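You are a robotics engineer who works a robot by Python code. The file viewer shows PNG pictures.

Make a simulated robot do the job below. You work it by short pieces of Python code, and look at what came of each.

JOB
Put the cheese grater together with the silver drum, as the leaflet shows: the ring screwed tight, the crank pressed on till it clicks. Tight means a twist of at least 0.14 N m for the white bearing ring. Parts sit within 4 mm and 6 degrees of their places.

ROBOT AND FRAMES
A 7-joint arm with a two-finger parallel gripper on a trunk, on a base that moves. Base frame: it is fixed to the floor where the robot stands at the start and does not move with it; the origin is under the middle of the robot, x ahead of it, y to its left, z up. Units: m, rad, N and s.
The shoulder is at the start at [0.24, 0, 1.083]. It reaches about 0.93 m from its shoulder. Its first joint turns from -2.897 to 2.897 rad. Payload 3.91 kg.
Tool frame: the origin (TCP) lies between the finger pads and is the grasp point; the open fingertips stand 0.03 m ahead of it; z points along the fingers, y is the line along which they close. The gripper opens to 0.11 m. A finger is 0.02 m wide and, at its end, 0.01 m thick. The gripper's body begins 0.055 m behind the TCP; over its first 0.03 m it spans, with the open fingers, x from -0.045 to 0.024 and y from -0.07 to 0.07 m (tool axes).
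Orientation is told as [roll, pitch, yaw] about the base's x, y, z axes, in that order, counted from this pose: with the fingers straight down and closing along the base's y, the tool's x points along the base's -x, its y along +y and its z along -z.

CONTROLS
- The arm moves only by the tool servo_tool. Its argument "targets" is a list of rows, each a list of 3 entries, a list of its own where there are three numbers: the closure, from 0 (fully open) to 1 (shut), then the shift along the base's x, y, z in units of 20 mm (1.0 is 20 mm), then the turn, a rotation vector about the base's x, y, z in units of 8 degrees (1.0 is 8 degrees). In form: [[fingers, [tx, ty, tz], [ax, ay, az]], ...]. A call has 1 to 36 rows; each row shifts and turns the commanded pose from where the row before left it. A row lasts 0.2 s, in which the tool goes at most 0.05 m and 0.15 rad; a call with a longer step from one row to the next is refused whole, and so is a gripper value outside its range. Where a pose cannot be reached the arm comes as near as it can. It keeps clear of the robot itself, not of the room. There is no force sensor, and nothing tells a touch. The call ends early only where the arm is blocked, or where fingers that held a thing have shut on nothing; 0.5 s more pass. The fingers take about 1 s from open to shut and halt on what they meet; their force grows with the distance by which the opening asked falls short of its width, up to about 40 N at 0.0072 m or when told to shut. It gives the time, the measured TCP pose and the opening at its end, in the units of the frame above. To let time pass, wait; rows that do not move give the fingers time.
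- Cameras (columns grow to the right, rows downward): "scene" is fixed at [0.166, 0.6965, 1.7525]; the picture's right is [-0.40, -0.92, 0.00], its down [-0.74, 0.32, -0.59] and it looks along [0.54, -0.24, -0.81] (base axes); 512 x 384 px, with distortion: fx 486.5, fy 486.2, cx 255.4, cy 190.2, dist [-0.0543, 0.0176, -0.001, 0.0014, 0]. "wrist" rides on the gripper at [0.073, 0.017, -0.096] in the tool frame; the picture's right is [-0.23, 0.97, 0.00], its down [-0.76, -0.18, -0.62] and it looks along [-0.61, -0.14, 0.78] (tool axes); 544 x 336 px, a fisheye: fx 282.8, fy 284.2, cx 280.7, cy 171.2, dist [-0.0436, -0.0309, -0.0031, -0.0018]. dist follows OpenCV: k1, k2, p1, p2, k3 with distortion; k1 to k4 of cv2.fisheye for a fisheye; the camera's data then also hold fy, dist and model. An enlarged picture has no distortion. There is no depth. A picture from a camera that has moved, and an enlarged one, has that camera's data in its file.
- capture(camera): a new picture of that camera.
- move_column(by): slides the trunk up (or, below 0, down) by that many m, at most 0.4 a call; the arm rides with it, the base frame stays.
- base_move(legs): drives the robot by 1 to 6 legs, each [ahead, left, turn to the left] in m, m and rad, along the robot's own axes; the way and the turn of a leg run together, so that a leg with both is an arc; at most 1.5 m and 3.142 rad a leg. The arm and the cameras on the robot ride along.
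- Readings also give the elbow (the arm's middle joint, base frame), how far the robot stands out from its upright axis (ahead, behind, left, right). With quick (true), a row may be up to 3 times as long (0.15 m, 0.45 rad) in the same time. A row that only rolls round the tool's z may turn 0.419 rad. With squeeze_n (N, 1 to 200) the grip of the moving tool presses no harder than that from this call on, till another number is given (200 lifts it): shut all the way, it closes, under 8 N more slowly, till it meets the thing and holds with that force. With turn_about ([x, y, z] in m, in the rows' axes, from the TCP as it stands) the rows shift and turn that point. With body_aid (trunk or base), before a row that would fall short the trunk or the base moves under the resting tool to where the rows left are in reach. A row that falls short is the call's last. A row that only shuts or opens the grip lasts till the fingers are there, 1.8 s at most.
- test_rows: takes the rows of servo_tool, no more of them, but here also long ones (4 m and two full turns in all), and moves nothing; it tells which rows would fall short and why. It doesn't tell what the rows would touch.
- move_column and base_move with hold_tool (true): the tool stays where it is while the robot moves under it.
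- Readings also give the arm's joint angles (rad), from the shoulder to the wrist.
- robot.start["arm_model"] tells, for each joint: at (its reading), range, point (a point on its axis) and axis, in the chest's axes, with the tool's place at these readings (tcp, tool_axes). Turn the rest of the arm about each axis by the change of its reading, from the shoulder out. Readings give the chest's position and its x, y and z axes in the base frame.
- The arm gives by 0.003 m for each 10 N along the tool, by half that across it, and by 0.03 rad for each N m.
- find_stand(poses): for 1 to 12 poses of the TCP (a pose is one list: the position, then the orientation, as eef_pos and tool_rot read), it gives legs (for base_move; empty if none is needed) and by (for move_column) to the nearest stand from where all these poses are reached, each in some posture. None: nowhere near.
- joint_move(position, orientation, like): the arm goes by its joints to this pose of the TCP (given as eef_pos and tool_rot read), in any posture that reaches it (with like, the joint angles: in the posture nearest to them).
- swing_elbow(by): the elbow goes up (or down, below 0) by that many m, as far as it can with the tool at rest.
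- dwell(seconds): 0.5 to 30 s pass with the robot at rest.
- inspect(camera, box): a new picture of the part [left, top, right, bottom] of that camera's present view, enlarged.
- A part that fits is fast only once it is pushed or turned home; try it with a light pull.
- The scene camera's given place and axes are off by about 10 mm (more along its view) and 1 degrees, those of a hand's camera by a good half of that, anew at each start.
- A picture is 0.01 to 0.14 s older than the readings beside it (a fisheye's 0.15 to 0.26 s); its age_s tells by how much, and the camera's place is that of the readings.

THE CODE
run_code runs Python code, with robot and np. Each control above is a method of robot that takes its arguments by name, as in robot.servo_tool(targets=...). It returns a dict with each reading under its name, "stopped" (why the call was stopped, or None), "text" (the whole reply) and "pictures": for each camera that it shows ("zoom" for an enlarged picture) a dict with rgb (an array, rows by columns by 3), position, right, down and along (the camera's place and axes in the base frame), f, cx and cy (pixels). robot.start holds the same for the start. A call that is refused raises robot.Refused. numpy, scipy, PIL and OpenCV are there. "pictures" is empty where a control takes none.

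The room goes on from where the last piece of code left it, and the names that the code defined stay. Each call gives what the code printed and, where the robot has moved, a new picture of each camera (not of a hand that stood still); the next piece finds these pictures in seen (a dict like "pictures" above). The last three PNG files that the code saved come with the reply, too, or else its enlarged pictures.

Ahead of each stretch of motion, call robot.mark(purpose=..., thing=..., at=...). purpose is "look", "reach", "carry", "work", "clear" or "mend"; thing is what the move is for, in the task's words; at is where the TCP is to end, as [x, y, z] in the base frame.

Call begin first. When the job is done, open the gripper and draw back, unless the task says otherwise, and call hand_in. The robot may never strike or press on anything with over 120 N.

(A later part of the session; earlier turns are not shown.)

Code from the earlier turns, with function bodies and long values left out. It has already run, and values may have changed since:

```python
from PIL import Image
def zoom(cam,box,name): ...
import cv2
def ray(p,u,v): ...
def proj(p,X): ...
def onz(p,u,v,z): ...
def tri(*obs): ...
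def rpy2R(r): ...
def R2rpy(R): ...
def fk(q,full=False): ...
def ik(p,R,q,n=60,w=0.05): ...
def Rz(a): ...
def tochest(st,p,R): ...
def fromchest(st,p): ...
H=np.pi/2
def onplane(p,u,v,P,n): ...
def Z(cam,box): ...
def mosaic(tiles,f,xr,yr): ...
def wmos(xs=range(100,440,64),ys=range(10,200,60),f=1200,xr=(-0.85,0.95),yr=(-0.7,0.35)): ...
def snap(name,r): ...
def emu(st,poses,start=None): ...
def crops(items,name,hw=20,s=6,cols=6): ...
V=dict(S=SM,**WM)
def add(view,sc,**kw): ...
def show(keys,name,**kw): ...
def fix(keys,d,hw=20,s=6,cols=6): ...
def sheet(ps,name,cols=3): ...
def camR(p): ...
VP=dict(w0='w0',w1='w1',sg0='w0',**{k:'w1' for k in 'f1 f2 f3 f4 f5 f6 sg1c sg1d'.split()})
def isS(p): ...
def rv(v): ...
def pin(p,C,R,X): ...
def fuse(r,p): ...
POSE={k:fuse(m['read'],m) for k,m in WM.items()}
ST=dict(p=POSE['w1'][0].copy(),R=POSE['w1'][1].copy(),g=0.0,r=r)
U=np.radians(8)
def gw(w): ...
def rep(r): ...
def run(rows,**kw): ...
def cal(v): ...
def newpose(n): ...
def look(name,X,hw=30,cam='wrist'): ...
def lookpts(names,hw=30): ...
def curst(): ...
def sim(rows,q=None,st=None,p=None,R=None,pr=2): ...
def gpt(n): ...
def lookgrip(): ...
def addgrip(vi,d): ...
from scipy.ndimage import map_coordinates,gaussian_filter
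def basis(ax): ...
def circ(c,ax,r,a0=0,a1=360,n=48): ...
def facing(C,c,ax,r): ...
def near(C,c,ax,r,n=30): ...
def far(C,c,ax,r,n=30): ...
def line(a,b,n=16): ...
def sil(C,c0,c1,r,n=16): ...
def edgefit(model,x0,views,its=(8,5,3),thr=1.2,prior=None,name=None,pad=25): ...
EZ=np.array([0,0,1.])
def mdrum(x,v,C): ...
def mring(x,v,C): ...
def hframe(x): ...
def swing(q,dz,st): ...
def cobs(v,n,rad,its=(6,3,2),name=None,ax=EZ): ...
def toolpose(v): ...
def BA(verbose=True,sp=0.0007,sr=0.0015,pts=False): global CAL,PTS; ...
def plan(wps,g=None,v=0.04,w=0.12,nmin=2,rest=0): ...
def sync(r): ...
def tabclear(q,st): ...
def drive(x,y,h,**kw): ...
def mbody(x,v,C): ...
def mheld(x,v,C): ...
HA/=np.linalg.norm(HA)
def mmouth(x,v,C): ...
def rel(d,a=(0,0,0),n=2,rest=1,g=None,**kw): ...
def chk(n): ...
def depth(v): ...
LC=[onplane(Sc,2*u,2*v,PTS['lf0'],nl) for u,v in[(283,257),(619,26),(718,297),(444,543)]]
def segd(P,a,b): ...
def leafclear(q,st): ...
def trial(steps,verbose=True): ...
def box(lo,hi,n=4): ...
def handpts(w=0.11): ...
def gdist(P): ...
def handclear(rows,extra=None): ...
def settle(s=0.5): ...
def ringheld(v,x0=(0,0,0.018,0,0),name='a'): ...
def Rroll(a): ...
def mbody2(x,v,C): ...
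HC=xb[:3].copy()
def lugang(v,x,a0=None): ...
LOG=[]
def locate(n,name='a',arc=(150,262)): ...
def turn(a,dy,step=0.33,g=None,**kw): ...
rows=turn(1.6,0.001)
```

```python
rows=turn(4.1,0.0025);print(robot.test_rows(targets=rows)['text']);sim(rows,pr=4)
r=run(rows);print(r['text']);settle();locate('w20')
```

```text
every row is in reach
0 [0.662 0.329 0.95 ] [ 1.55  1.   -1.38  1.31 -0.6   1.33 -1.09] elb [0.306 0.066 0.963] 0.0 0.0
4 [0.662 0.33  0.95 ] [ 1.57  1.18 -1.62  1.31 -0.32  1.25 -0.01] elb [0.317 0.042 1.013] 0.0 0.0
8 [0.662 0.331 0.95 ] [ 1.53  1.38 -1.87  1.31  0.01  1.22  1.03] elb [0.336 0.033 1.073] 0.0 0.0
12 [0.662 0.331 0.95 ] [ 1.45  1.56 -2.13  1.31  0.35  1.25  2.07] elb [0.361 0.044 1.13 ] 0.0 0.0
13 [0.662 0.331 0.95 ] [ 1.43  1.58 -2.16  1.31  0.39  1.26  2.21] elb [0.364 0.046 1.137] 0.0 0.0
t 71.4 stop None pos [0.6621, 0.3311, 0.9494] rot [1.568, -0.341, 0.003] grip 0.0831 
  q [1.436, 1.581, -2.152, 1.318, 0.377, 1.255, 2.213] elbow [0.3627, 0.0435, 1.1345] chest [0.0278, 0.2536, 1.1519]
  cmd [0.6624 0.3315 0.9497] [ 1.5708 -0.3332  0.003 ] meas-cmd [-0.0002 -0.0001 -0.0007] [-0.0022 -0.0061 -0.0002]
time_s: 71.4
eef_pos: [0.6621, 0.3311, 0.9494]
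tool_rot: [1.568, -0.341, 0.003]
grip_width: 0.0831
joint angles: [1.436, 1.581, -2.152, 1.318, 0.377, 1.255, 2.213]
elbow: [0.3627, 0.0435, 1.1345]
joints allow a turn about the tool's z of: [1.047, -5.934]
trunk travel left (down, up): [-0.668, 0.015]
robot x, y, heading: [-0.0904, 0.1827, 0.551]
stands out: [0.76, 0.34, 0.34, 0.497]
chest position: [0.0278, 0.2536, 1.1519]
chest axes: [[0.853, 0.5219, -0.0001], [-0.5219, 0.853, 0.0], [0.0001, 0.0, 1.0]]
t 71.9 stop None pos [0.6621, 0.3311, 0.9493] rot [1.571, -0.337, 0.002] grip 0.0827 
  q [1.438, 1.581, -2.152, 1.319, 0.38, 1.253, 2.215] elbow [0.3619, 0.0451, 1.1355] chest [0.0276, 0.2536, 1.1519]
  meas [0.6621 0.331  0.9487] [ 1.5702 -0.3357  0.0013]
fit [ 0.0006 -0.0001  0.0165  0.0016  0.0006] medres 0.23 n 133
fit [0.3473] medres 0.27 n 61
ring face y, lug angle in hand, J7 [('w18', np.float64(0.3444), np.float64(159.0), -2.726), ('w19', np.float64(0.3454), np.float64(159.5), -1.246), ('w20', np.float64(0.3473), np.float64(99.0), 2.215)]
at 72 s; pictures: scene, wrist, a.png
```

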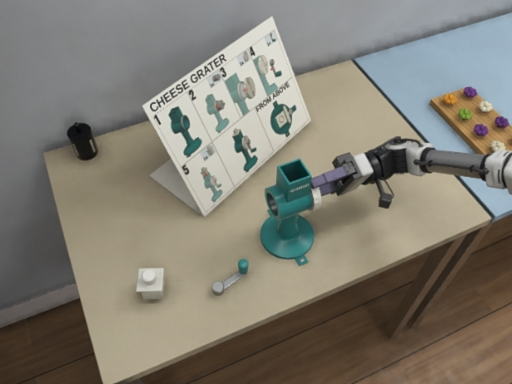

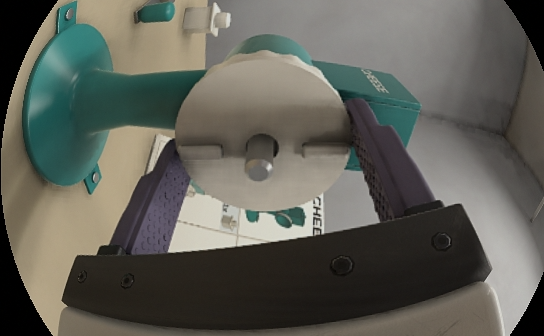

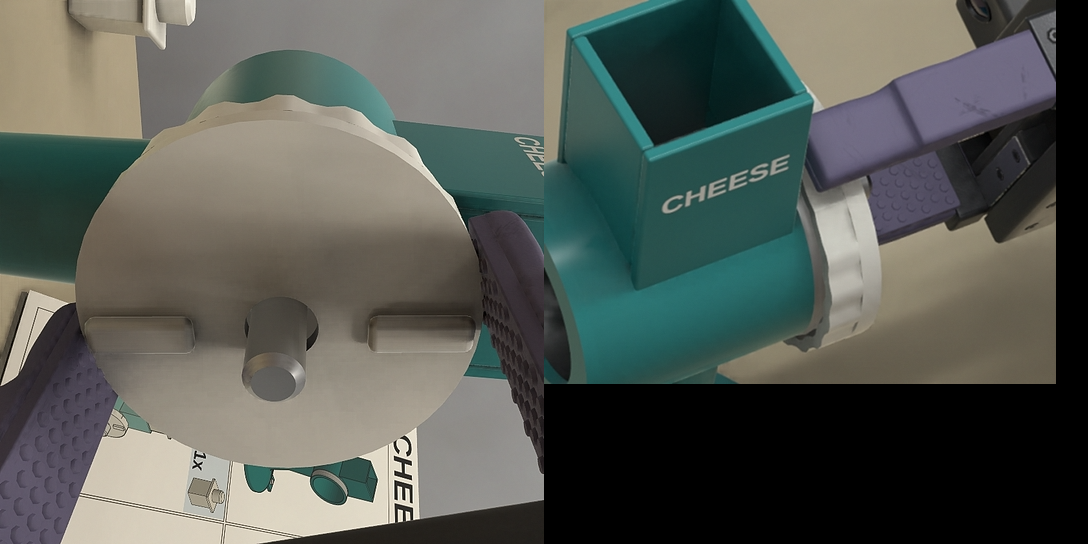

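```python
ex=(LC[1]-LC[0]);Wd=np.linalg.norm(ex);ex/=Wd;ey=LC[3]-LC[0];Hd=np.linalg.norm(ey);ey/=Hd
def rect(p,x0,x1,y0,y1,s=8000):
    X,Y=np.meshgrid(np.arange(x0,x1,1/s),np.arange(y0,y1,1/s));P=LC[0]+X.reshape(-1,1)*ex+Y.reshape(-1,1)*ey
    uv=proj(cal(p),P).astype(np.float32);return cv2.remap(p['rgb'],uv[:,0].reshape(X.shape),uv[:,1].reshape(X.shape),cv2.INTER_CUBIC)
z1=Z('scene',[252,95,316,143]);z2=Z('scene',[215,125,279,175]);z3=Z('scene',[235,48,299,100])
Image.fromarray(rect(z1,0.28,0.415,0.165,0.295)).save('a.png')
Image.fromarray(rect(z2,0.16,0.26,0.165,0.295,6000)).save('b.png')
Image.fromarray(rect(z3,0.30,0.415,0.05,0.16,6000)).save('c.png')
```

```text
at 72 s; pictures: a.png, b.png, c.png
```

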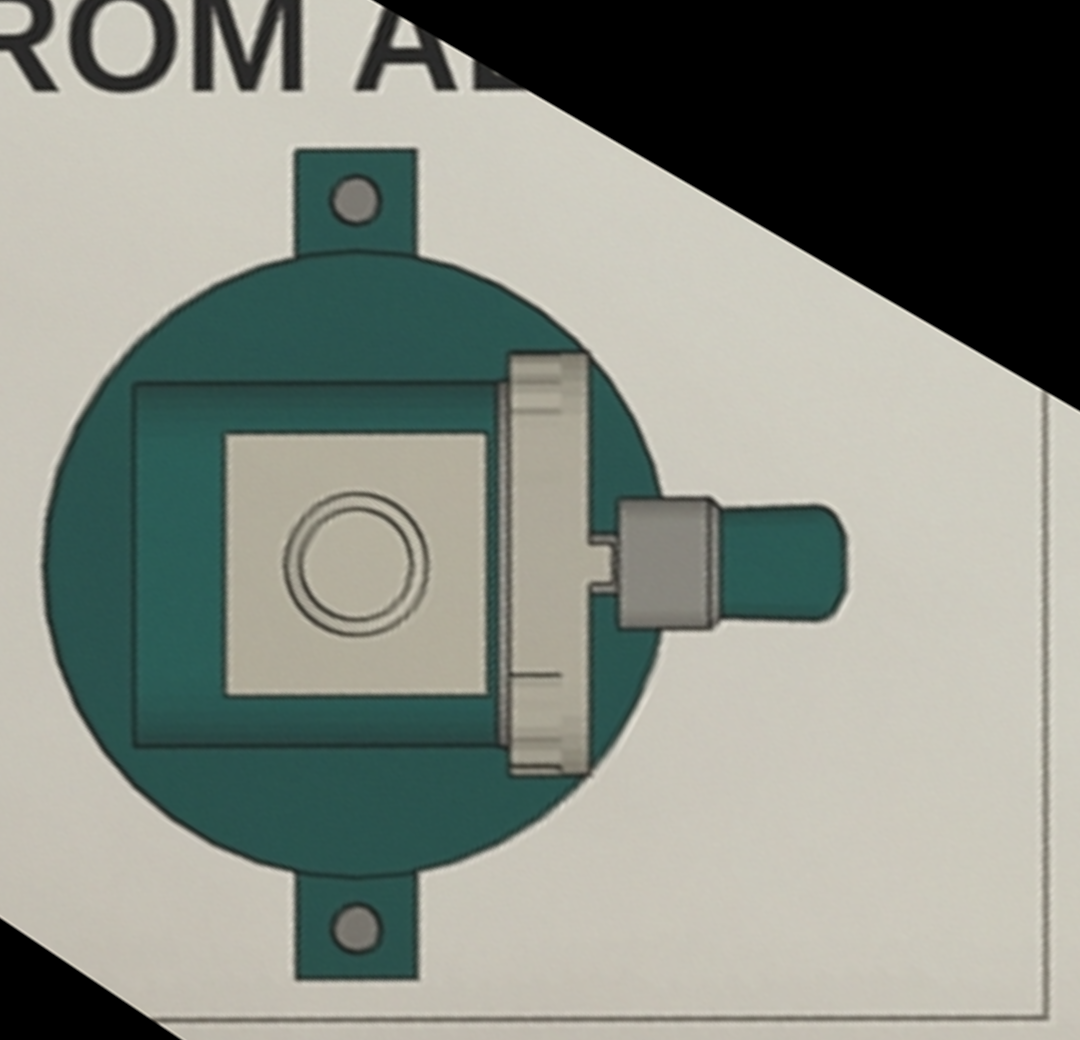

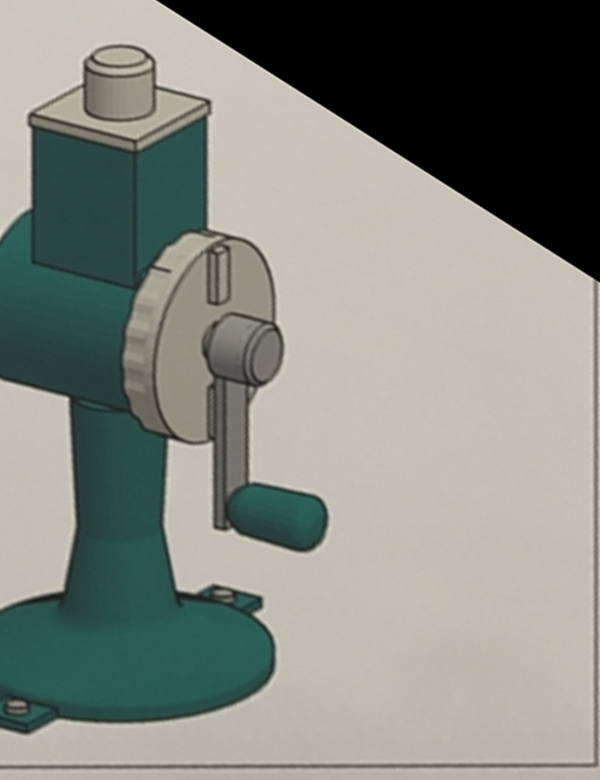

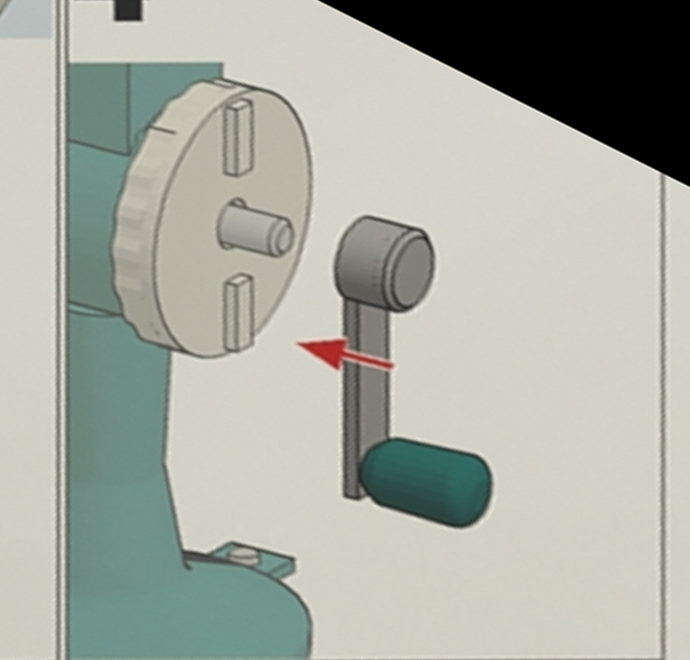

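```python
rel([0,-0.0025,0],n=1,rest=0);settle();locate('w21')
def mcrank(x,v,C):
    c=np.array([x[0],x[1],0]);e=np.array([np.cos(x[3]),np.sin(x[3]),0]);n=np.array([-e[1],e[0],0]);k=c+e*x[5]
    o=[circ(c+x[2]*EZ,EZ,0.011)]+sil(C,c+(x[2]-0.016)*EZ,c+(x[2]-0.003)*EZ,x[4],10)+sil(C,k+0.815*EZ,k+0.834*EZ,x[6],10)
    if v in('S','w1'): o+=[line(c+e*0.016+s*n*x[7]+x[8]*EZ,c+e*0.055+s*n*x[7]+x[8]*EZ) for s in(1,-1)]
    return o
xc=edgefit(mcrank,[*PTS['hub'],-1.33,0.013,0.066,0.0115,0.008,0.803],['S','w1','w11_crank'],its=(10,6,3,2),name='b')
```

```text
t 72.4 stop None pos [0.6621, 0.3311, 0.9493] rot [1.57, -0.335, 0.0] grip 0.0827 
  q [1.438, 1.581, -2.152, 1.318, 0.379, 1.255, 2.217] elbow [0.3619, 0.0451, 1.1355] chest [0.0277, 0.254, 1.1518]
  cmd [0.6624 0.329  0.9497] [ 1.5708 -0.3332  0.003 ] meas-cmd [-0.0003  0.002  -0.001 ] [-0.001  -0.0012 -0.0028]
t 72.9 stop None pos [0.6621, 0.3311, 0.9493] rot [1.57, -0.335, 0.0] grip 0.0827 
  q [1.438, 1.581, -2.152, 1.318, 0.379, 1.255, 2.217] elbow [0.3619, 0.0451, 1.1355] chest [0.0277, 0.2538, 1.1519]
  meas [0.6621 0.331  0.9487] [ 1.5698 -0.3342  0.0006]
fit [ 0.0006 -0.0001  0.0165  0.0009  0.0009] medres 0.24 n 133
fit [0.3473] medres 0.27 n 60
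ring face y, lug angle in hand, J7 [('w19', np.float64(0.3454), np.float64(159.5), -1.246), ('w20', np.float64(0.3473), np.float64(99.0), 2.215), ('w21', np.float64(0.3473), np.float64(108.0), 2.217)]
fit [ 0.5999  0.5882  0.8193 -1.319   0.0106  0.0679  0.0108  0.0072  0.8032] medres 0.26 n 300
at 73 s; pictures: scene, wrist, a.png, b.png
```

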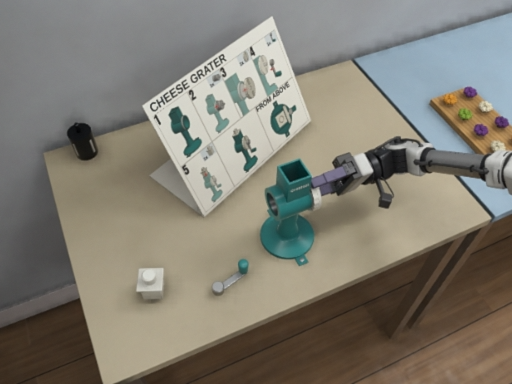

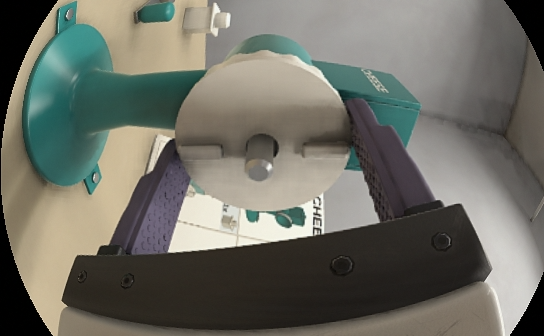

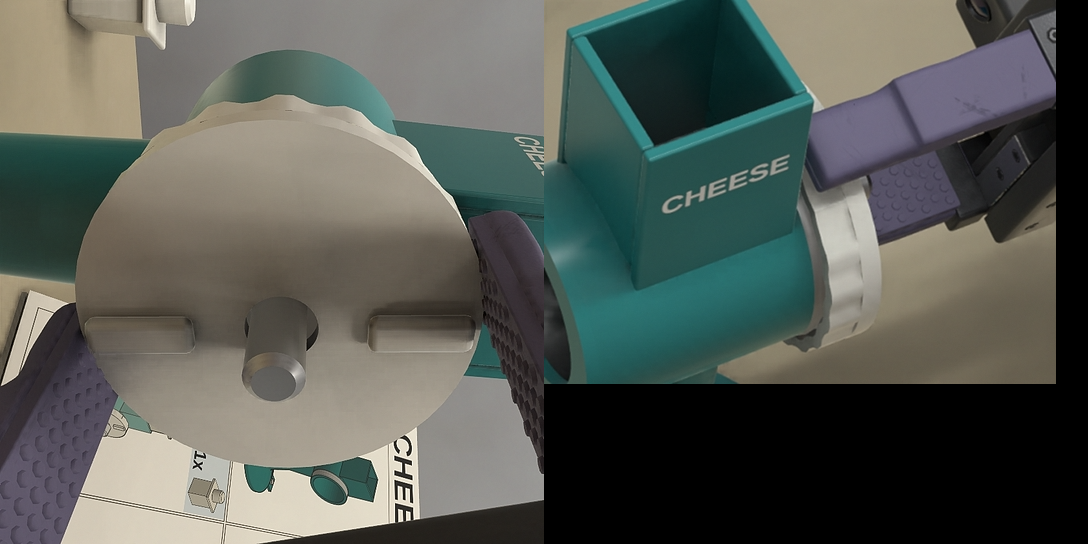

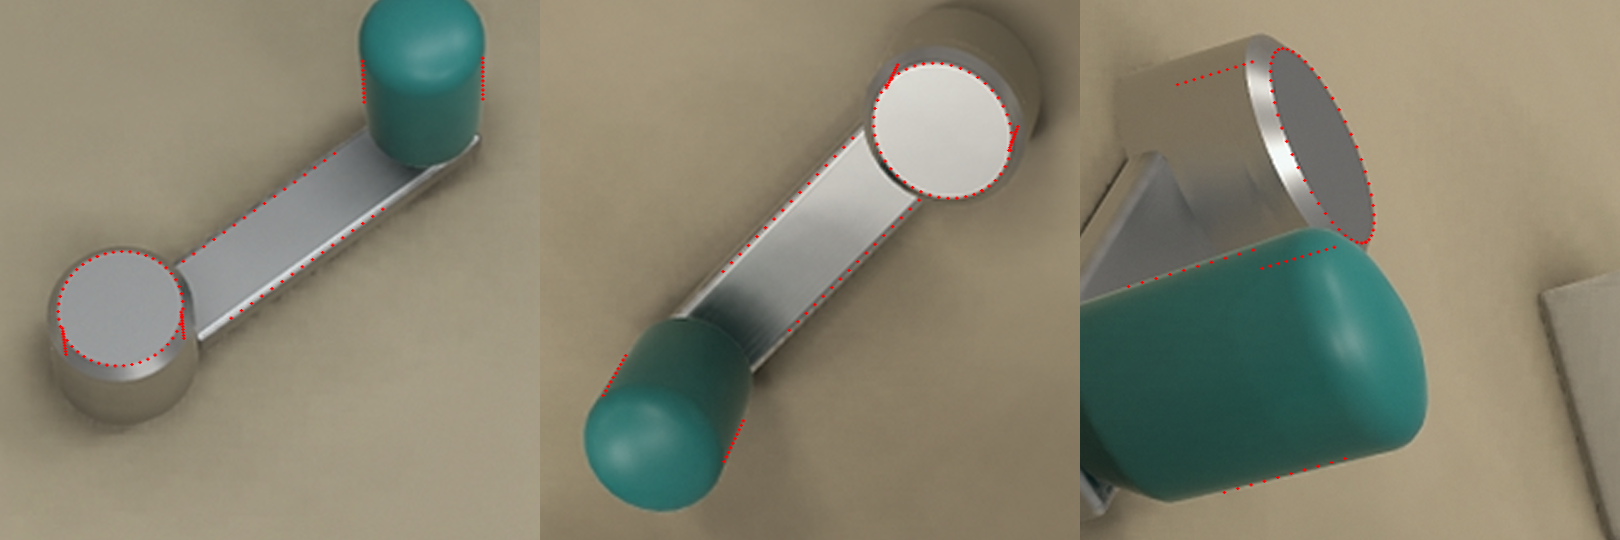

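```python
def RT(tilt,yaw,pitch=0): return rv([0,pitch,0])@rv([tilt,0,0])@rpy2R([0,0,yaw])
psi=xc[3]+np.pi;hub=PTS['hub']
off=[([0.6622,0.285,0.9495],None)]
tocrank=[([0.655,0.262,0.99],RT(1.4,0.5)),([0.63,0.30,1.09],RT(0.9,0.95)),([0.60,0.44,1.13],RT(0.35,1.45)),([0.595,0.575,1.04],RT(0.03,1.78)),([hub[0],hub[1],0.93],RT(0,psi)),([hub[0],hub[1],0.88],RT(0,psi))]
fromcrank=[([hub[0],hub[1],0.93],None),([0.595,0.575,1.06],RT(0.03,1.78)),([0.60,0.44,1.16],RT(0.35,1.7)),([0.63,0.29,1.11],RT(0.9,1.6)),([0.66,0.255,1.0],RT(1.5,H)),([0.6615,0.28,0.949],RT(H,H))]
trial([('go',off+tocrank),('go',[([hub[0],hub[1],0.834],None)]),('go',fromcrank)])
g_=ST['g'];ST['g']=0;rows=plan(off+tocrank);handclear(rows);print(len(rows),robot.test_rows(targets=rows)['text']);ST['g']=g_
```

```text
go [0.6   0.588 0.88 ] [ 0.   -0.    1.82] q [ 0.68  1.87 -2.08  1.54 -1.22  1.09  2.56] elb [0.46 0.29 1.24] clear tab,grater,leaf [0.149 0.131 0.572 0.294 0.204] err 0.004
go [0.6   0.588 0.834] [ 0.   -0.    1.82] q [ 0.65  1.79 -2.14  1.5  -1.27  1.04  2.57] elb [0.47 0.3  1.21] clear tab,grater,leaf [0.239 0.106 0.551 0.273 0.192] err 0.0
code68:6: UserWarning: Gimbal lock detected. Setting third angle to zero since it is not possible to uniquely determine all angles.
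  trial([('go',off+tocrank),('go',[([hub[0],hub[1],0.834],None)]),('go',fromcrank)])
go [0.662 0.28  0.949] [ 1.57 -1.57  0.  ] q [ 1.6   1.09 -1.46  1.23 -0.47  1.4   1.5 ] elb [0.3  0.04 0.99] clear tab,grater,leaf [0.149 0.114 0.558 0.28  0.195] err 0.001
hand to grater/leaflet/table
 [[0.004 0.028 0.025 0.027 0.03  0.033 0.041 0.053 0.062 0.059 0.053 0.048 0.046 0.054 0.061 0.067 0.084 0.114 0.117 0.1   0.08  0.064 0.051 0.05
  0.05 ]
 [0.239 0.262 0.286 0.306 0.317 0.325 0.331 0.335 0.336 0.332 0.328 0.32  0.308 0.295 0.282 0.267 0.245 0.224 0.206 0.192 0.174 0.155 0.14  0.132
  0.129]
 [0.07  0.07  0.091 0.118 0.139 0.162 0.185 0.206 0.225 0.239 0.253 0.266 0.278 0.287 0.294 0.296 0.284 0.259 0.23  0.2   0.161 0.119 0.08  0.058
  0.051]]
25 every row is in reach
at 73 s; pictures: scene, wrist
```

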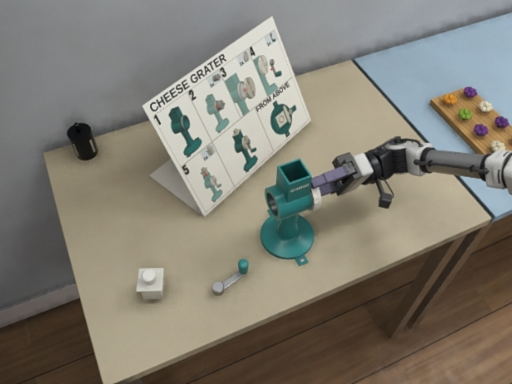

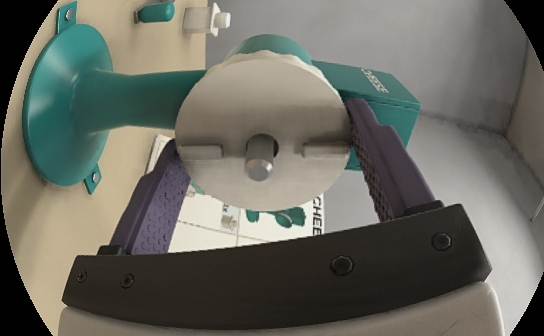

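```python
import warnings;warnings.filterwarnings('ignore')
robot.mark(purpose='clear',thing='white bearing ring',at=[0.6622,0.285,0.9495])
ST['g']=gw(0.104)
r=run([[ST['g'],[0,0,0],[0,0,0]]]+plan(off))
robot.mark(purpose='reach',thing='crank',at=[float(hub[0]),float(hub[1]),0.834])
rows=plan(tocrank,g=gw(0.05));r=run(rows);settle();newpose('w22')
print(tabclear(np.array(r['joint angles']),curst()))
look('w22_hub',hub,30);look('w22_crank',hub+[0.008,-0.03,0],80);look('w22_s',hub+[0,0,0.02],42,'scene');sheet([V['w22_hub'],V['w22_crank'],V['w22_s']],'a')
```

```text
t 74.7 stop None pos [0.6619, 0.284, 0.9507] rot [1.57, -0.335, 0.0] grip 0.1042 
  q [1.473, 1.578, -2.164, 1.243, 0.356, 1.358, 2.236] elbow [0.3537, 0.0371, 1.1335] chest [0.0277, 0.2536, 1.1519]
  cmd [0.6622 0.285  0.9495] [ 1.5708 -0.3332  0.003 ] meas-cmd [-0.     -0.0005  0.0003] [-0.0011 -0.0018 -0.0024]
t 80.5 stop None pos [0.5993, 0.5884, 0.8808] rot [-0.002, 0.0, 1.826] grip 0.0489 
  q [0.744, 1.73, -1.913, 1.539, -1.395, 1.237, 2.604] elbow [0.4698, 0.2682, 1.1966] chest [0.0282, 0.2527, 1.1517]
  cmd [0.5999 0.5882 0.88  ] [ 0.     -0.      1.8226] meas-cmd [ 0.0002 -0.0003  0.0003] [ 0.0006 -0.0027  0.0018]
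t 81.0 stop None pos [0.5994, 0.5883, 0.8812] rot [-0.003, 0.0, 1.826] grip 0.0489 
  q [0.745, 1.73, -1.913, 1.539, -1.395, 1.237, 2.604] elbow [0.4698, 0.2682, 1.1966] chest [0.0282, 0.2526, 1.1517]
  meas [0.6002 0.5878 0.8806] [-0.0036 -0.0001  1.8243]
(np.float64(0.286), np.float64(0.118))
at 81 s; pictures: scene, wrist, a.png
```

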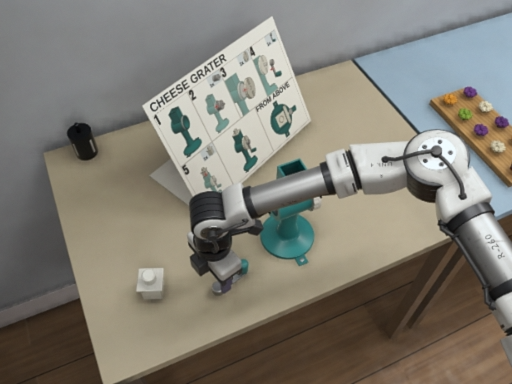

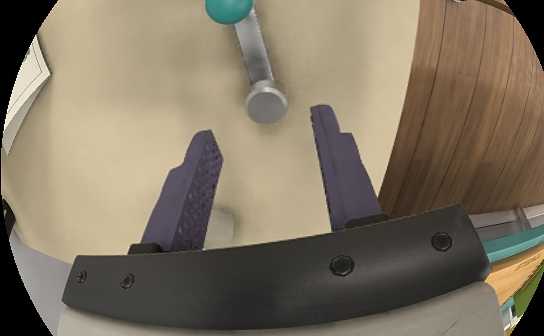

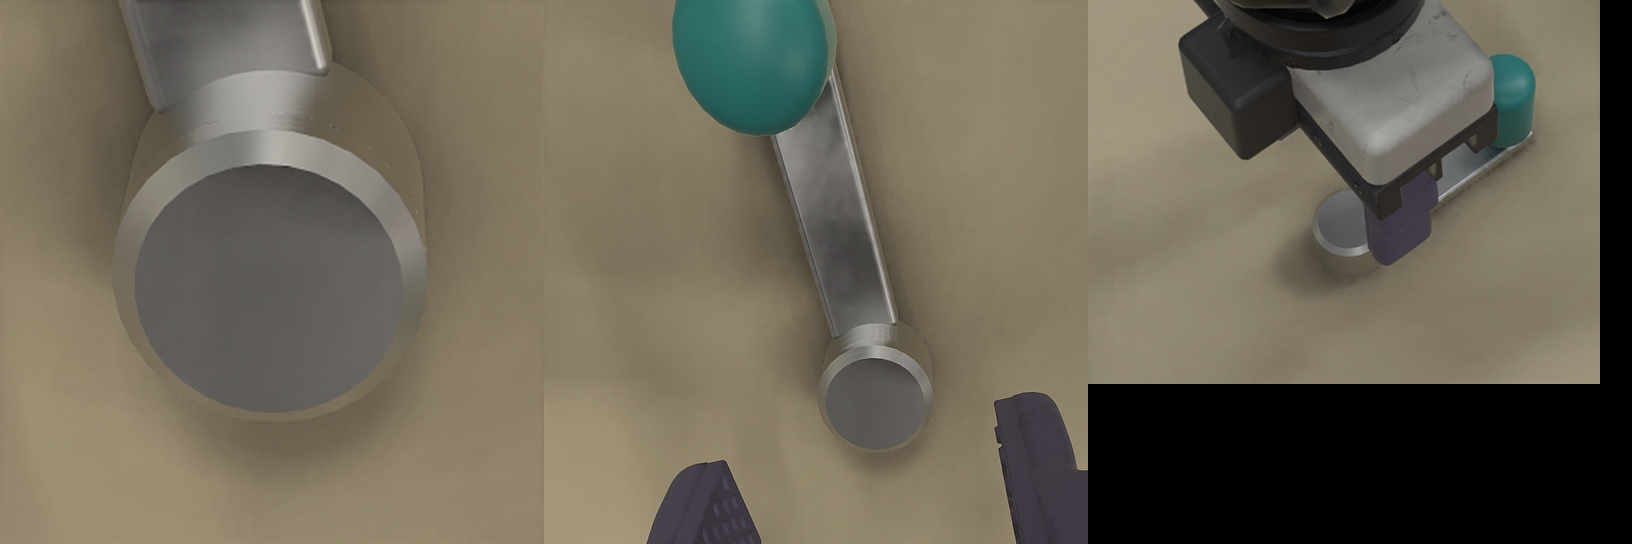

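```python
def hubheld(v,x0,name='a',tilt=False):
    t,R=toolpose(v)
    def m(x,v,C):
        c=t+R@x[:3];a=R@np.array([x[3],x[4],1]);return [circ(c,a,0.011,n=100),circ(c+a*x[5],a,x[6],n=100)]
    return edgefit(m,[*x0,0,0,0.002,0.013],[v],its=(12,6,3,2),name=name)
t,R=POSE['w22'];c0=R.T@(onz(cal('w22_hub'),269,288,hub[2])-t)
x=hubheld('w22_hub',c0);d=R@x[:3];print(c0,d,t+d)
if np.abs(d[:2]).max()<0.004 and abs(d[2]+0.0613)<0.003:
    dz=(d[2]-0.0613)/2+0.0135
    rel([d[0],d[1],dz],[0.002,0,0],n=4,rest=0,g=gw(0.04))
    run([[1,[0,0,0],[0,0,0]]],squeeze_n=200);newpose('w23')
    look('w23_hub',hub,36);look('w23_crank',hub+[0.008,-0.03,0],90);sheet([V['w23_hub'],V['w23_crank']],'b')
    xhub=hubheld('w23_hub',[0,0,0.0135])
```

```text
fit [-0.0008 -0.0004  0.0615  0.0022  0.0041  0.003   0.0127] medres 0.3 n 155
[-0.0003 -0.0003  0.0614] [ 0.0004  0.0009 -0.0615] [0.6007 0.5888 0.8192]
t 82.2 stop None pos [0.6, 0.5886, 0.8331] rot [-0.002, 0.0, 1.826] grip 0.0398 
  q [0.719, 1.662, -1.97, 1.503, -1.447, 1.18, 2.606] elbow [0.4734, 0.2789, 1.167] chest [0.0282, 0.2526, 1.1517]
  cmd [0.6003 0.5892 0.8321] [-0.0005 -0.0019  1.8226] meas-cmd [-0.0003 -0.0012  0.0002] [-0.0024 -0.0028  0.0021]
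t 83.0 stop None pos [0.6001, 0.5887, 0.833] rot [-0.003, 0.0, 1.826] grip 0.0251 
  q [0.719, 1.662, -1.97, 1.501, -1.447, 1.18, 2.606] elbow [0.4734, 0.2789, 1.167] chest [0.0282, 0.2527, 1.1517]
  cmd [0.6003 0.5892 0.8321] [-0.0005 -0.0019  1.8226] meas-cmd [-0.0001 -0.0011  0.    ] [-0.0023 -0.0034  0.0021]
fit [-0.0002 -0.0001  0.0136 -0.0021  0.0014  0.002   0.013 ] medres 0.27 n 182
at 83 s; pictures: scene, wrist, b.png, a.png
```

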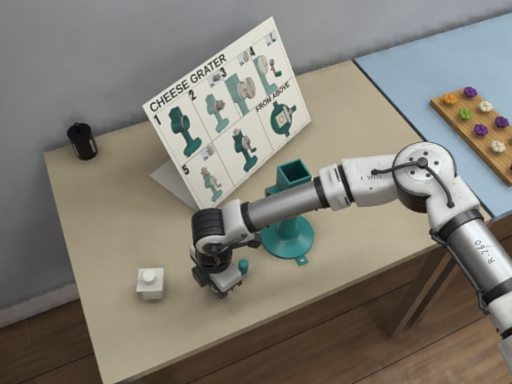

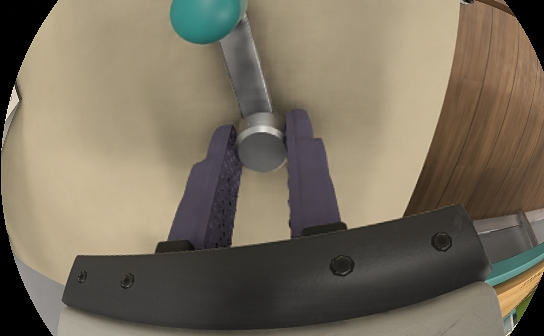

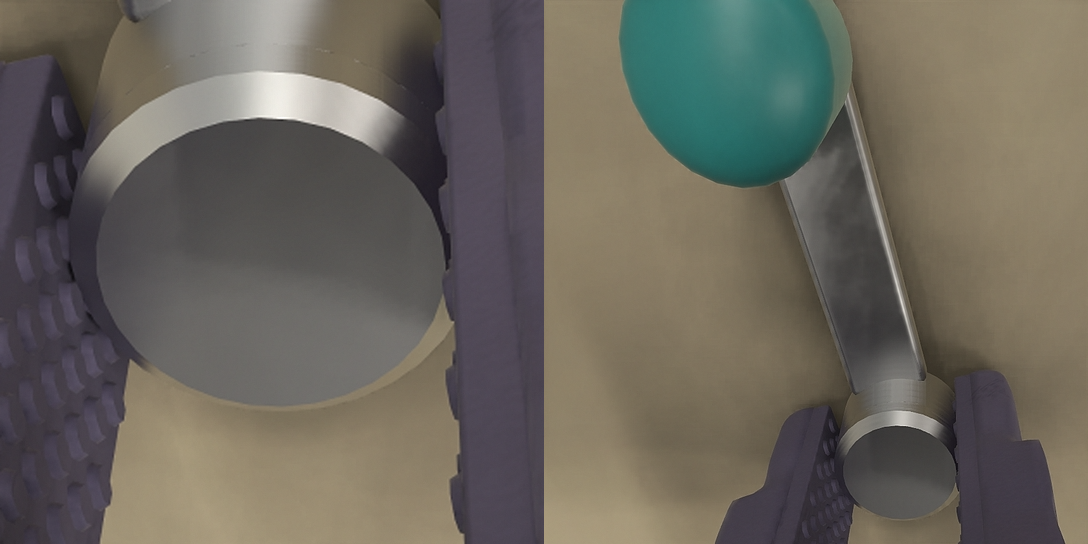

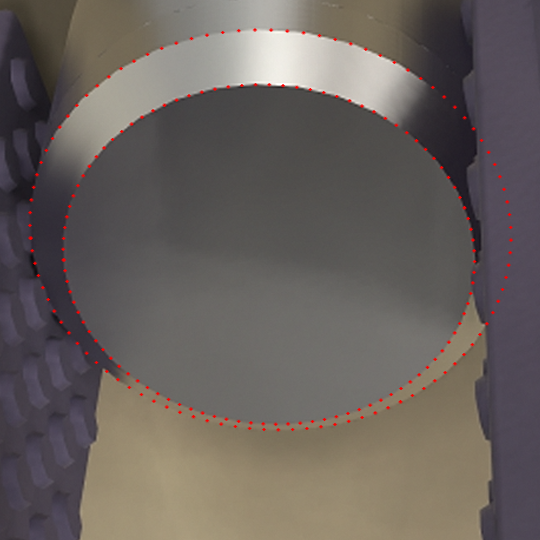

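```python
CRP=np.vstack([box([0,-.013,.013],[.08,.013,.034]),box([.056,-.012,-.012],[.08,.012,.034])])
fromcrank=[([hub[0],hub[1],0.93],None),([0.59,0.575,1.06],RT(0.03,1.78)),([0.595,0.44,1.155],RT(0.35,1.7)),([0.63,0.285,1.10],RT(0.95,1.6)),([0.66,0.255,0.985],RT(1.52,H)),([0.6615,0.281,0.9492],RT(H,H))]
rows=plan(fromcrank);handclear(rows,CRP);trial([('go',fromcrank)]);txt=robot.test_rows(targets=rows)['text'];print(txt)
```

```text
hand to grater/leaflet/table
 [[0.051 0.051 0.052 0.07  0.068 0.065 0.071 0.062 0.058 0.067 0.065 0.059 0.061 0.066 0.072 0.066 0.051 0.038 0.029 0.025 0.017 0.    0.   ]
 [0.14  0.154 0.172 0.192 0.215 0.238 0.253 0.27  0.29  0.309 0.323 0.333 0.344 0.354 0.36  0.357 0.352 0.344 0.327 0.311 0.294 0.273 0.266]
 [0.014 0.045 0.085 0.126 0.168 0.206 0.236 0.263 0.285 0.296 0.294 0.283 0.267 0.249 0.23  0.212 0.192 0.169 0.145 0.11  0.077 0.057 0.05 ]]
go [0.661 0.281 0.949] [ 1.57 -1.57  0.  ] q [ 1.58  0.98 -1.3   1.24 -0.65  1.45  1.6 ] elb [0.3  0.06 0.96] clear tab,grater,leaf [0.149 0.101 0.545 0.279 0.194] err 0.0
every row is in reach
at 83 s; pictures: scene, wrist
```

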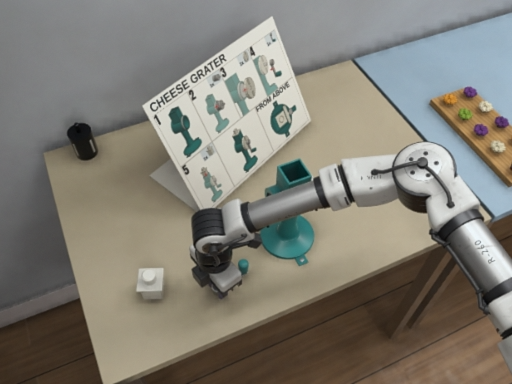

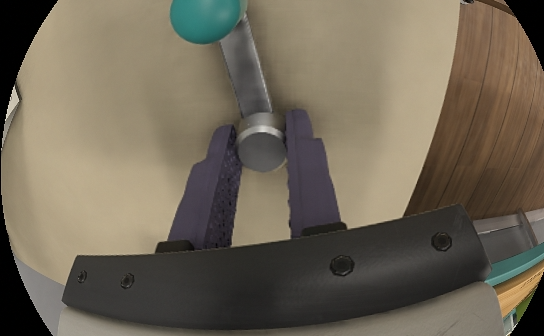

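```python
robot.mark(purpose='carry',thing='crank',at=[0.6615,0.296,0.949])
r=run(rows);settle()
def crankchk(n,fig=True):
    newpose(n);t,R=POSE[n]
    look(n+'_hub',t+R@[0,0,0.0136],36);look(n+'_all',t+R@[0.022,0,0.04],95);look(n+'_s',[0.662,0.325,0.94],32,'scene')
    xh_=hubheld(n+'_hub',[0,0,0.0136],name=None)
    RC=np.array([HC[0],0.3474,HC[2]])
    def m(x,v,C):
        c=t+R@x[:3];a=R@np.array([x[3],x[4],1]);P=circ(c,a,0.042,n=160);L=(P-c)@R;return [P[L[:,0]>-0.012]]
    L0=R.T@(RC-t);a0=R.T@HA
    xr_=edgefit(lambda x,v,C:[circ(t+R@x[:3],R@np.array([x[3],x[4],1]),0.042,-15,195,120)],[*L0,a0[0],a0[1]],[n+'_all'],its=(8,5,3,2),prior=[1,1,1,0.001,0.001],name='b')
    hb=t+R@xh_[:3]
    xs_=edgefit(lambda x,v,C:[circ([x[0],x[1]+0.02,hb[2]],HA,0.013,190,330,40),circ([x[0],x[1],hb[2]],HA,0.011,220,290,20)],hb[:2],[n+'_s'],its=(6,3,2),name='c')
    sheet([V[n+'_hub'],V[n+'_all'],V[n+'_s']],'a')
    print('hub outer face minus ring centre (world)',R@(xh_[:3]-xr_[:3]),'hub axis',R@[xh_[3],xh_[4],1],'scene hub',xs_,'z',hb[2])
crankchk('w24')
```

```text
t 88.0 stop None pos [0.6611, 0.282, 0.9505] rot [-0.511, -1.569, 2.08] grip 0.0251 
  q [1.56, 0.949, -1.239, 1.232, -0.7, 1.478, 1.627] elbow [0.2996, 0.0678, 0.9518] chest [0.0275, 0.2532, 1.1518]
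  cmd [0.6615 0.281  0.9492] [ 1.5708 -1.5708  0.    ] meas-cmd [-0.0001  0.      0.0001] [-0.0033  0.0002 -0.0001]
t 88.5 stop None pos [0.6611, 0.2817, 0.9508] rot [-0.366, -1.565, 1.939] grip 0.0251 
  q [1.562, 0.951, -1.239, 1.234, -0.7, 1.478, 1.627] elbow [0.3013, 0.0697, 0.953] chest [0.0275, 0.2533, 1.1518]
  meas [0.6612 0.2808 0.9495] [-0.0512 -1.5651  1.6239]
fit [-0.0001 -0.0001  0.0135 -0.0012  0.0031  0.002   0.013 ] medres 0.25 n 181
fit [-0.0002 -0.0008  0.0668 -0.0056  0.0001] medres 0.24 n 105
fit [0.661  0.2942] medres 0.18 n 49
hub outer face minus ring centre (world) [-0.0006 -0.0534  0.0002] hub axis [-0.005   1.     -0.0044] scene hub [0.661  0.2942] z 0.9495155418501574
at 89 s; pictures: scene, wrist, b.png, c.png, a.png
```

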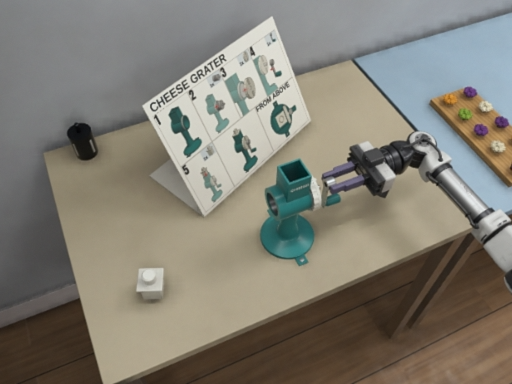

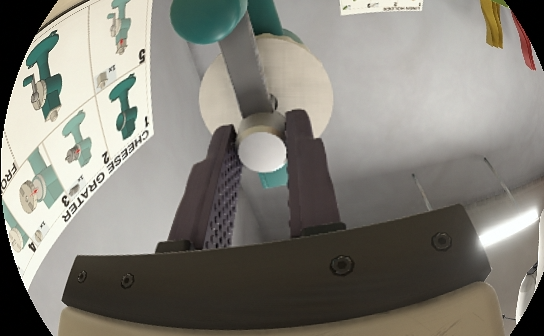

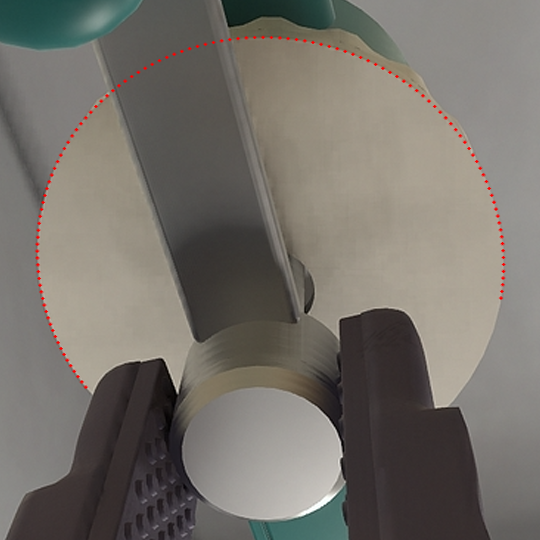

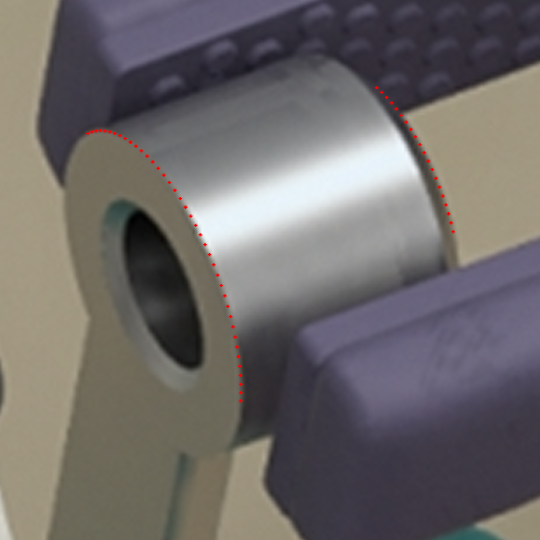

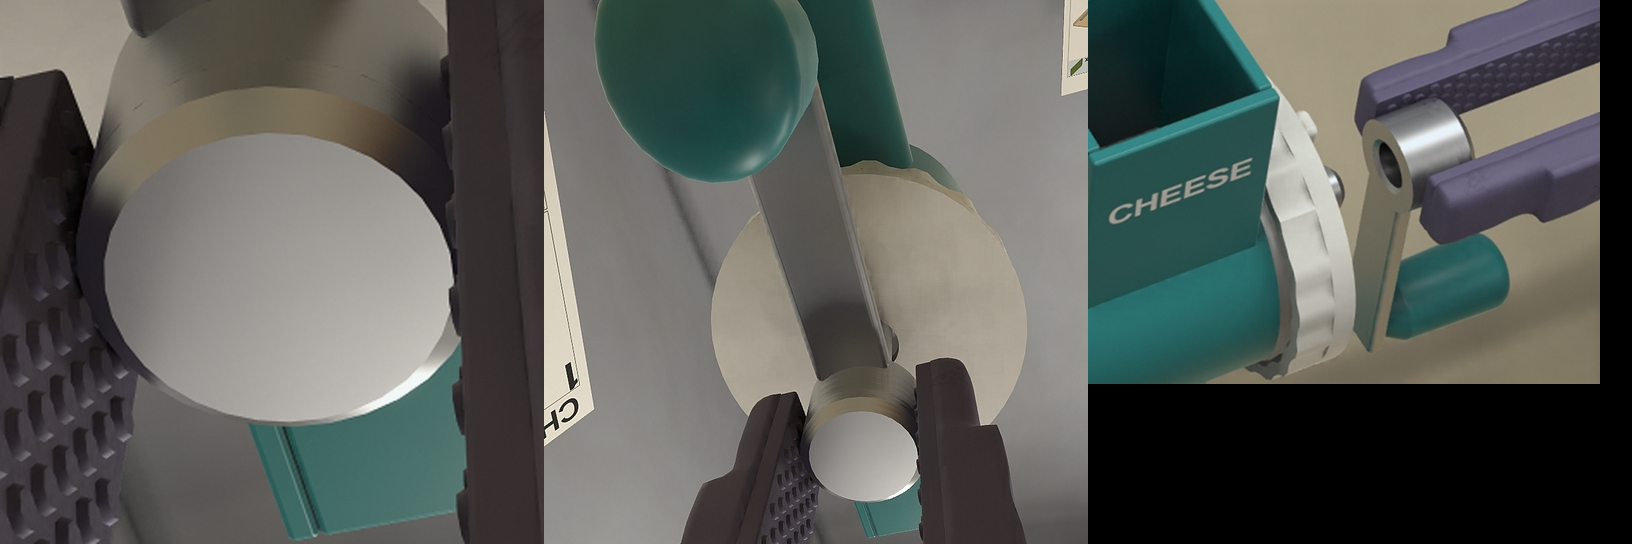

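```python
robot.mark(purpose='work',thing='crank',at=[0.6617,0.3083,0.949])
def mk(lst,g=1): return [[g,(np.array(d)/0.02).tolist(),(np.array(a)/U).tolist()] for d,a in lst]
O=[0,0,0]
r=run(mk([([0.0006,0.005,-0.0003],[0.002,0,-0.001]),([0,0.006,0],O),([0,0.004,0],O),([0,0.003,0],O),([0,0.003,0],O),([0,0.003,0],O),([0,0.0025,0],O),([0,0.0015,0],O)]))
settle();crankchk('w25')
```

```text
t 90.4 stop None pos [0.6632, 0.3089, 0.9488] rot [-2.112, -1.566, -2.599] grip 0.0251 
  q [1.543, 0.93, -1.248, 1.274, -0.71, 1.424, 1.635] elbow [0.3054, 0.0737, 0.9473] chest [0.0275, 0.2533, 1.1518]
  cmd [0.6621 0.309  0.9489] [ 3.1411 -1.5688 -1.5713] meas-cmd [ 0.0007 -0.0004 -0.0007] [ 0.0006 -0.0037  0.0022]
t 90.9 stop None pos [0.6634, 0.3088, 0.9488] rot [-2.088, -1.566, -2.623] grip 0.0251 
  q [1.543, 0.93, -1.248, 1.274, -0.71, 1.424, 1.635] elbow [0.3054, 0.0737, 0.9473] chest [0.0275, 0.2533, 1.1518]
  meas [0.6629 0.3085 0.9482] [-2.1548 -1.5662 -2.5565]
fit [-0.0001 -0.0001  0.0135 -0.0015  0.0027  0.002   0.013 ] medres 0.25 n 183
fit [-0.0006  0.0004  0.0396  0.0026  0.0008] medres 0.24 n 112
fit [0.6641 0.321 ] medres 1.11 n 38
hub outer face minus ring centre (world) [ 0.0005 -0.0261 -0.0005] hub axis [-0.0038  1.      0.004 ] scene hub [0.6641 0.321 ] z 0.9483469704934459
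at 91 s; pictures: scene, wrist, b.png, c.png, a.png
```

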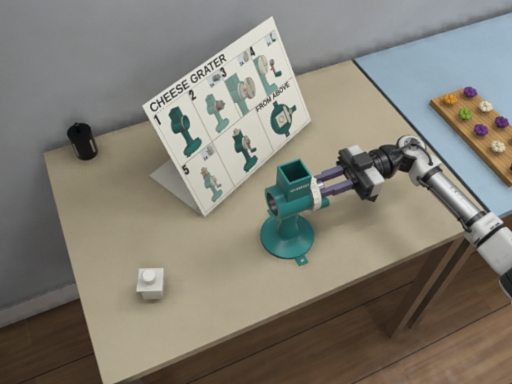

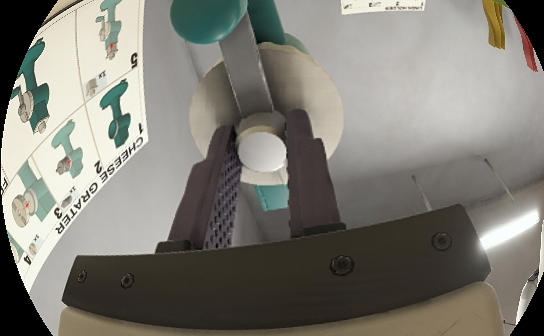

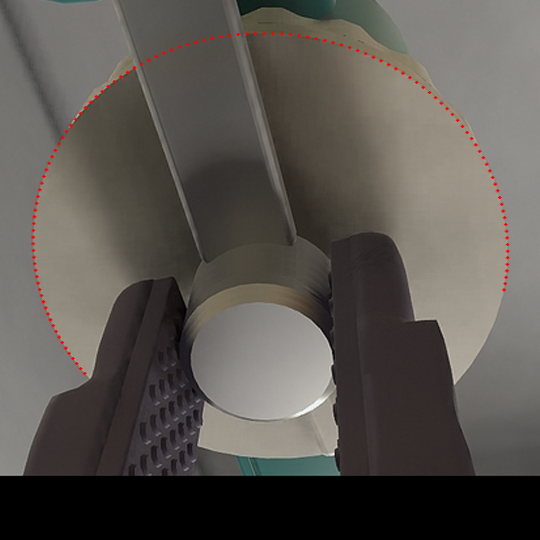

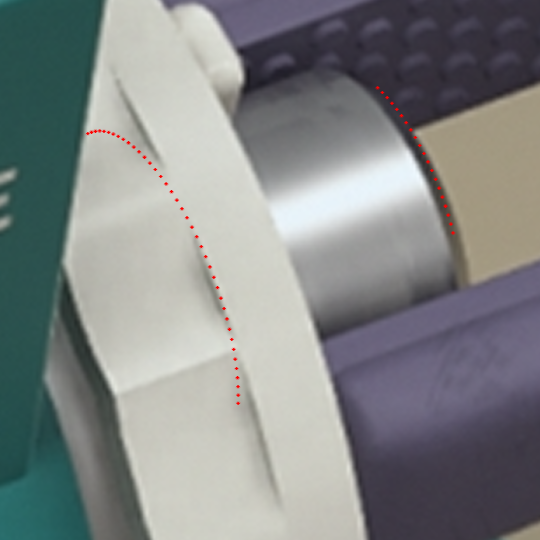

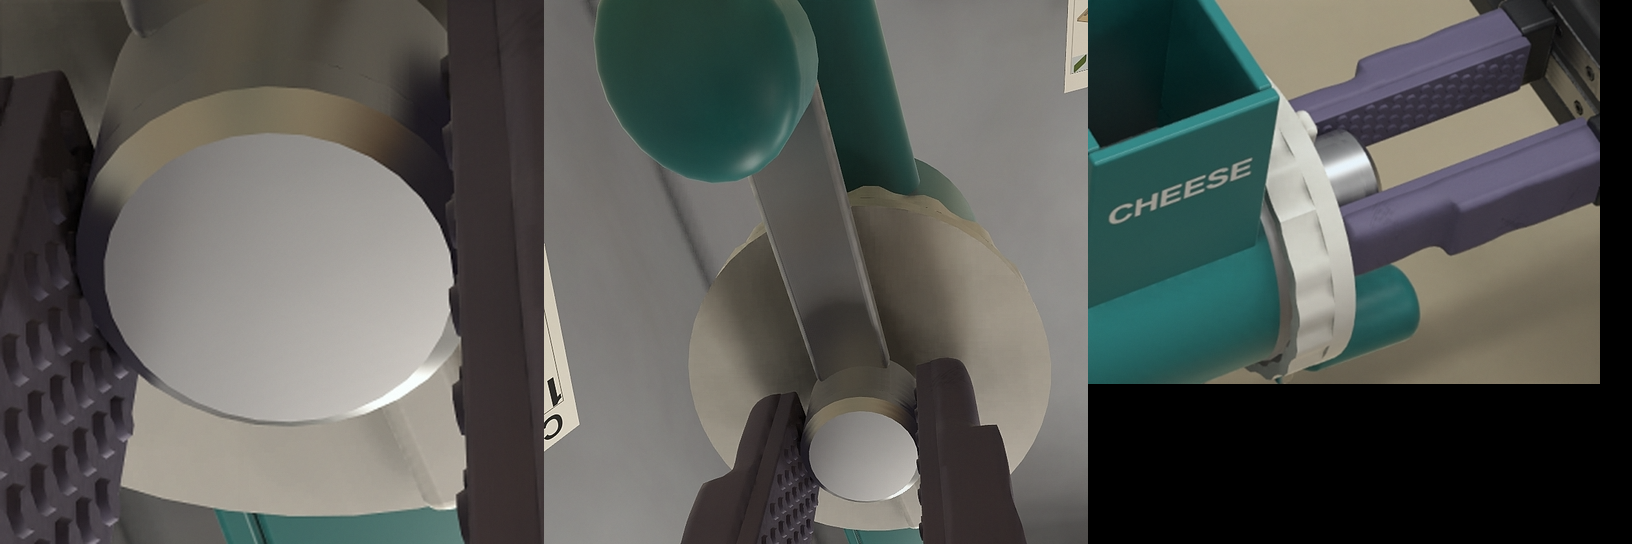

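```python
r=run(mk([([-0.0003,0.002,0],O),([0,0.0025,0],O),([0,0.002,0],O),([0,0.0015,0],O)]))
settle();crankchk('w26')
```

```text
t 92.0 stop None pos [0.6623, 0.3096, 0.9502] rot [-1.319, -1.566, 2.888] grip 0.0251 
  q [1.545, 0.929, -1.251, 1.286, -0.717, 1.414, 1.641] elbow [0.3025, 0.0757, 0.9463] chest [0.0288, 0.2525, 1.1516]
  cmd [0.6618 0.317  0.9489] [ 3.1411 -1.5688 -1.5713] meas-cmd [ 0.     -0.0078  0.0005] [-0.0027 -0.0036 -0.0005]
t 92.5 stop None pos [0.6623, 0.3096, 0.9502] rot [-1.408, -1.565, 2.975] grip 0.0251 
  q [1.546, 0.929, -1.251, 1.286, -0.717, 1.415, 1.641] elbow [0.3025, 0.0757, 0.9463] chest [0.0288, 0.2526, 1.1516]
  meas [0.6619 0.3092 0.9494] [-1.4774 -1.5666  3.0458]
fit [-0.0001 -0.0001  0.0135  0.0011  0.0026  0.002   0.013 ] medres 0.25 n 181
fit [-0.0004  0.0001  0.0381 -0.0004  0.0042] medres 0.25 n 112
fit [0.6609 0.3218] medres 0.83 n 34
hub outer face minus ring centre (world) [ 0.0001 -0.0246 -0.0003] hub axis [-0.0002  1.     -0.0015] scene hub [0.6609 0.3218] z 0.9494926235314758
at 92 s; pictures: scene, wrist, b.png, c.png, a.png
```

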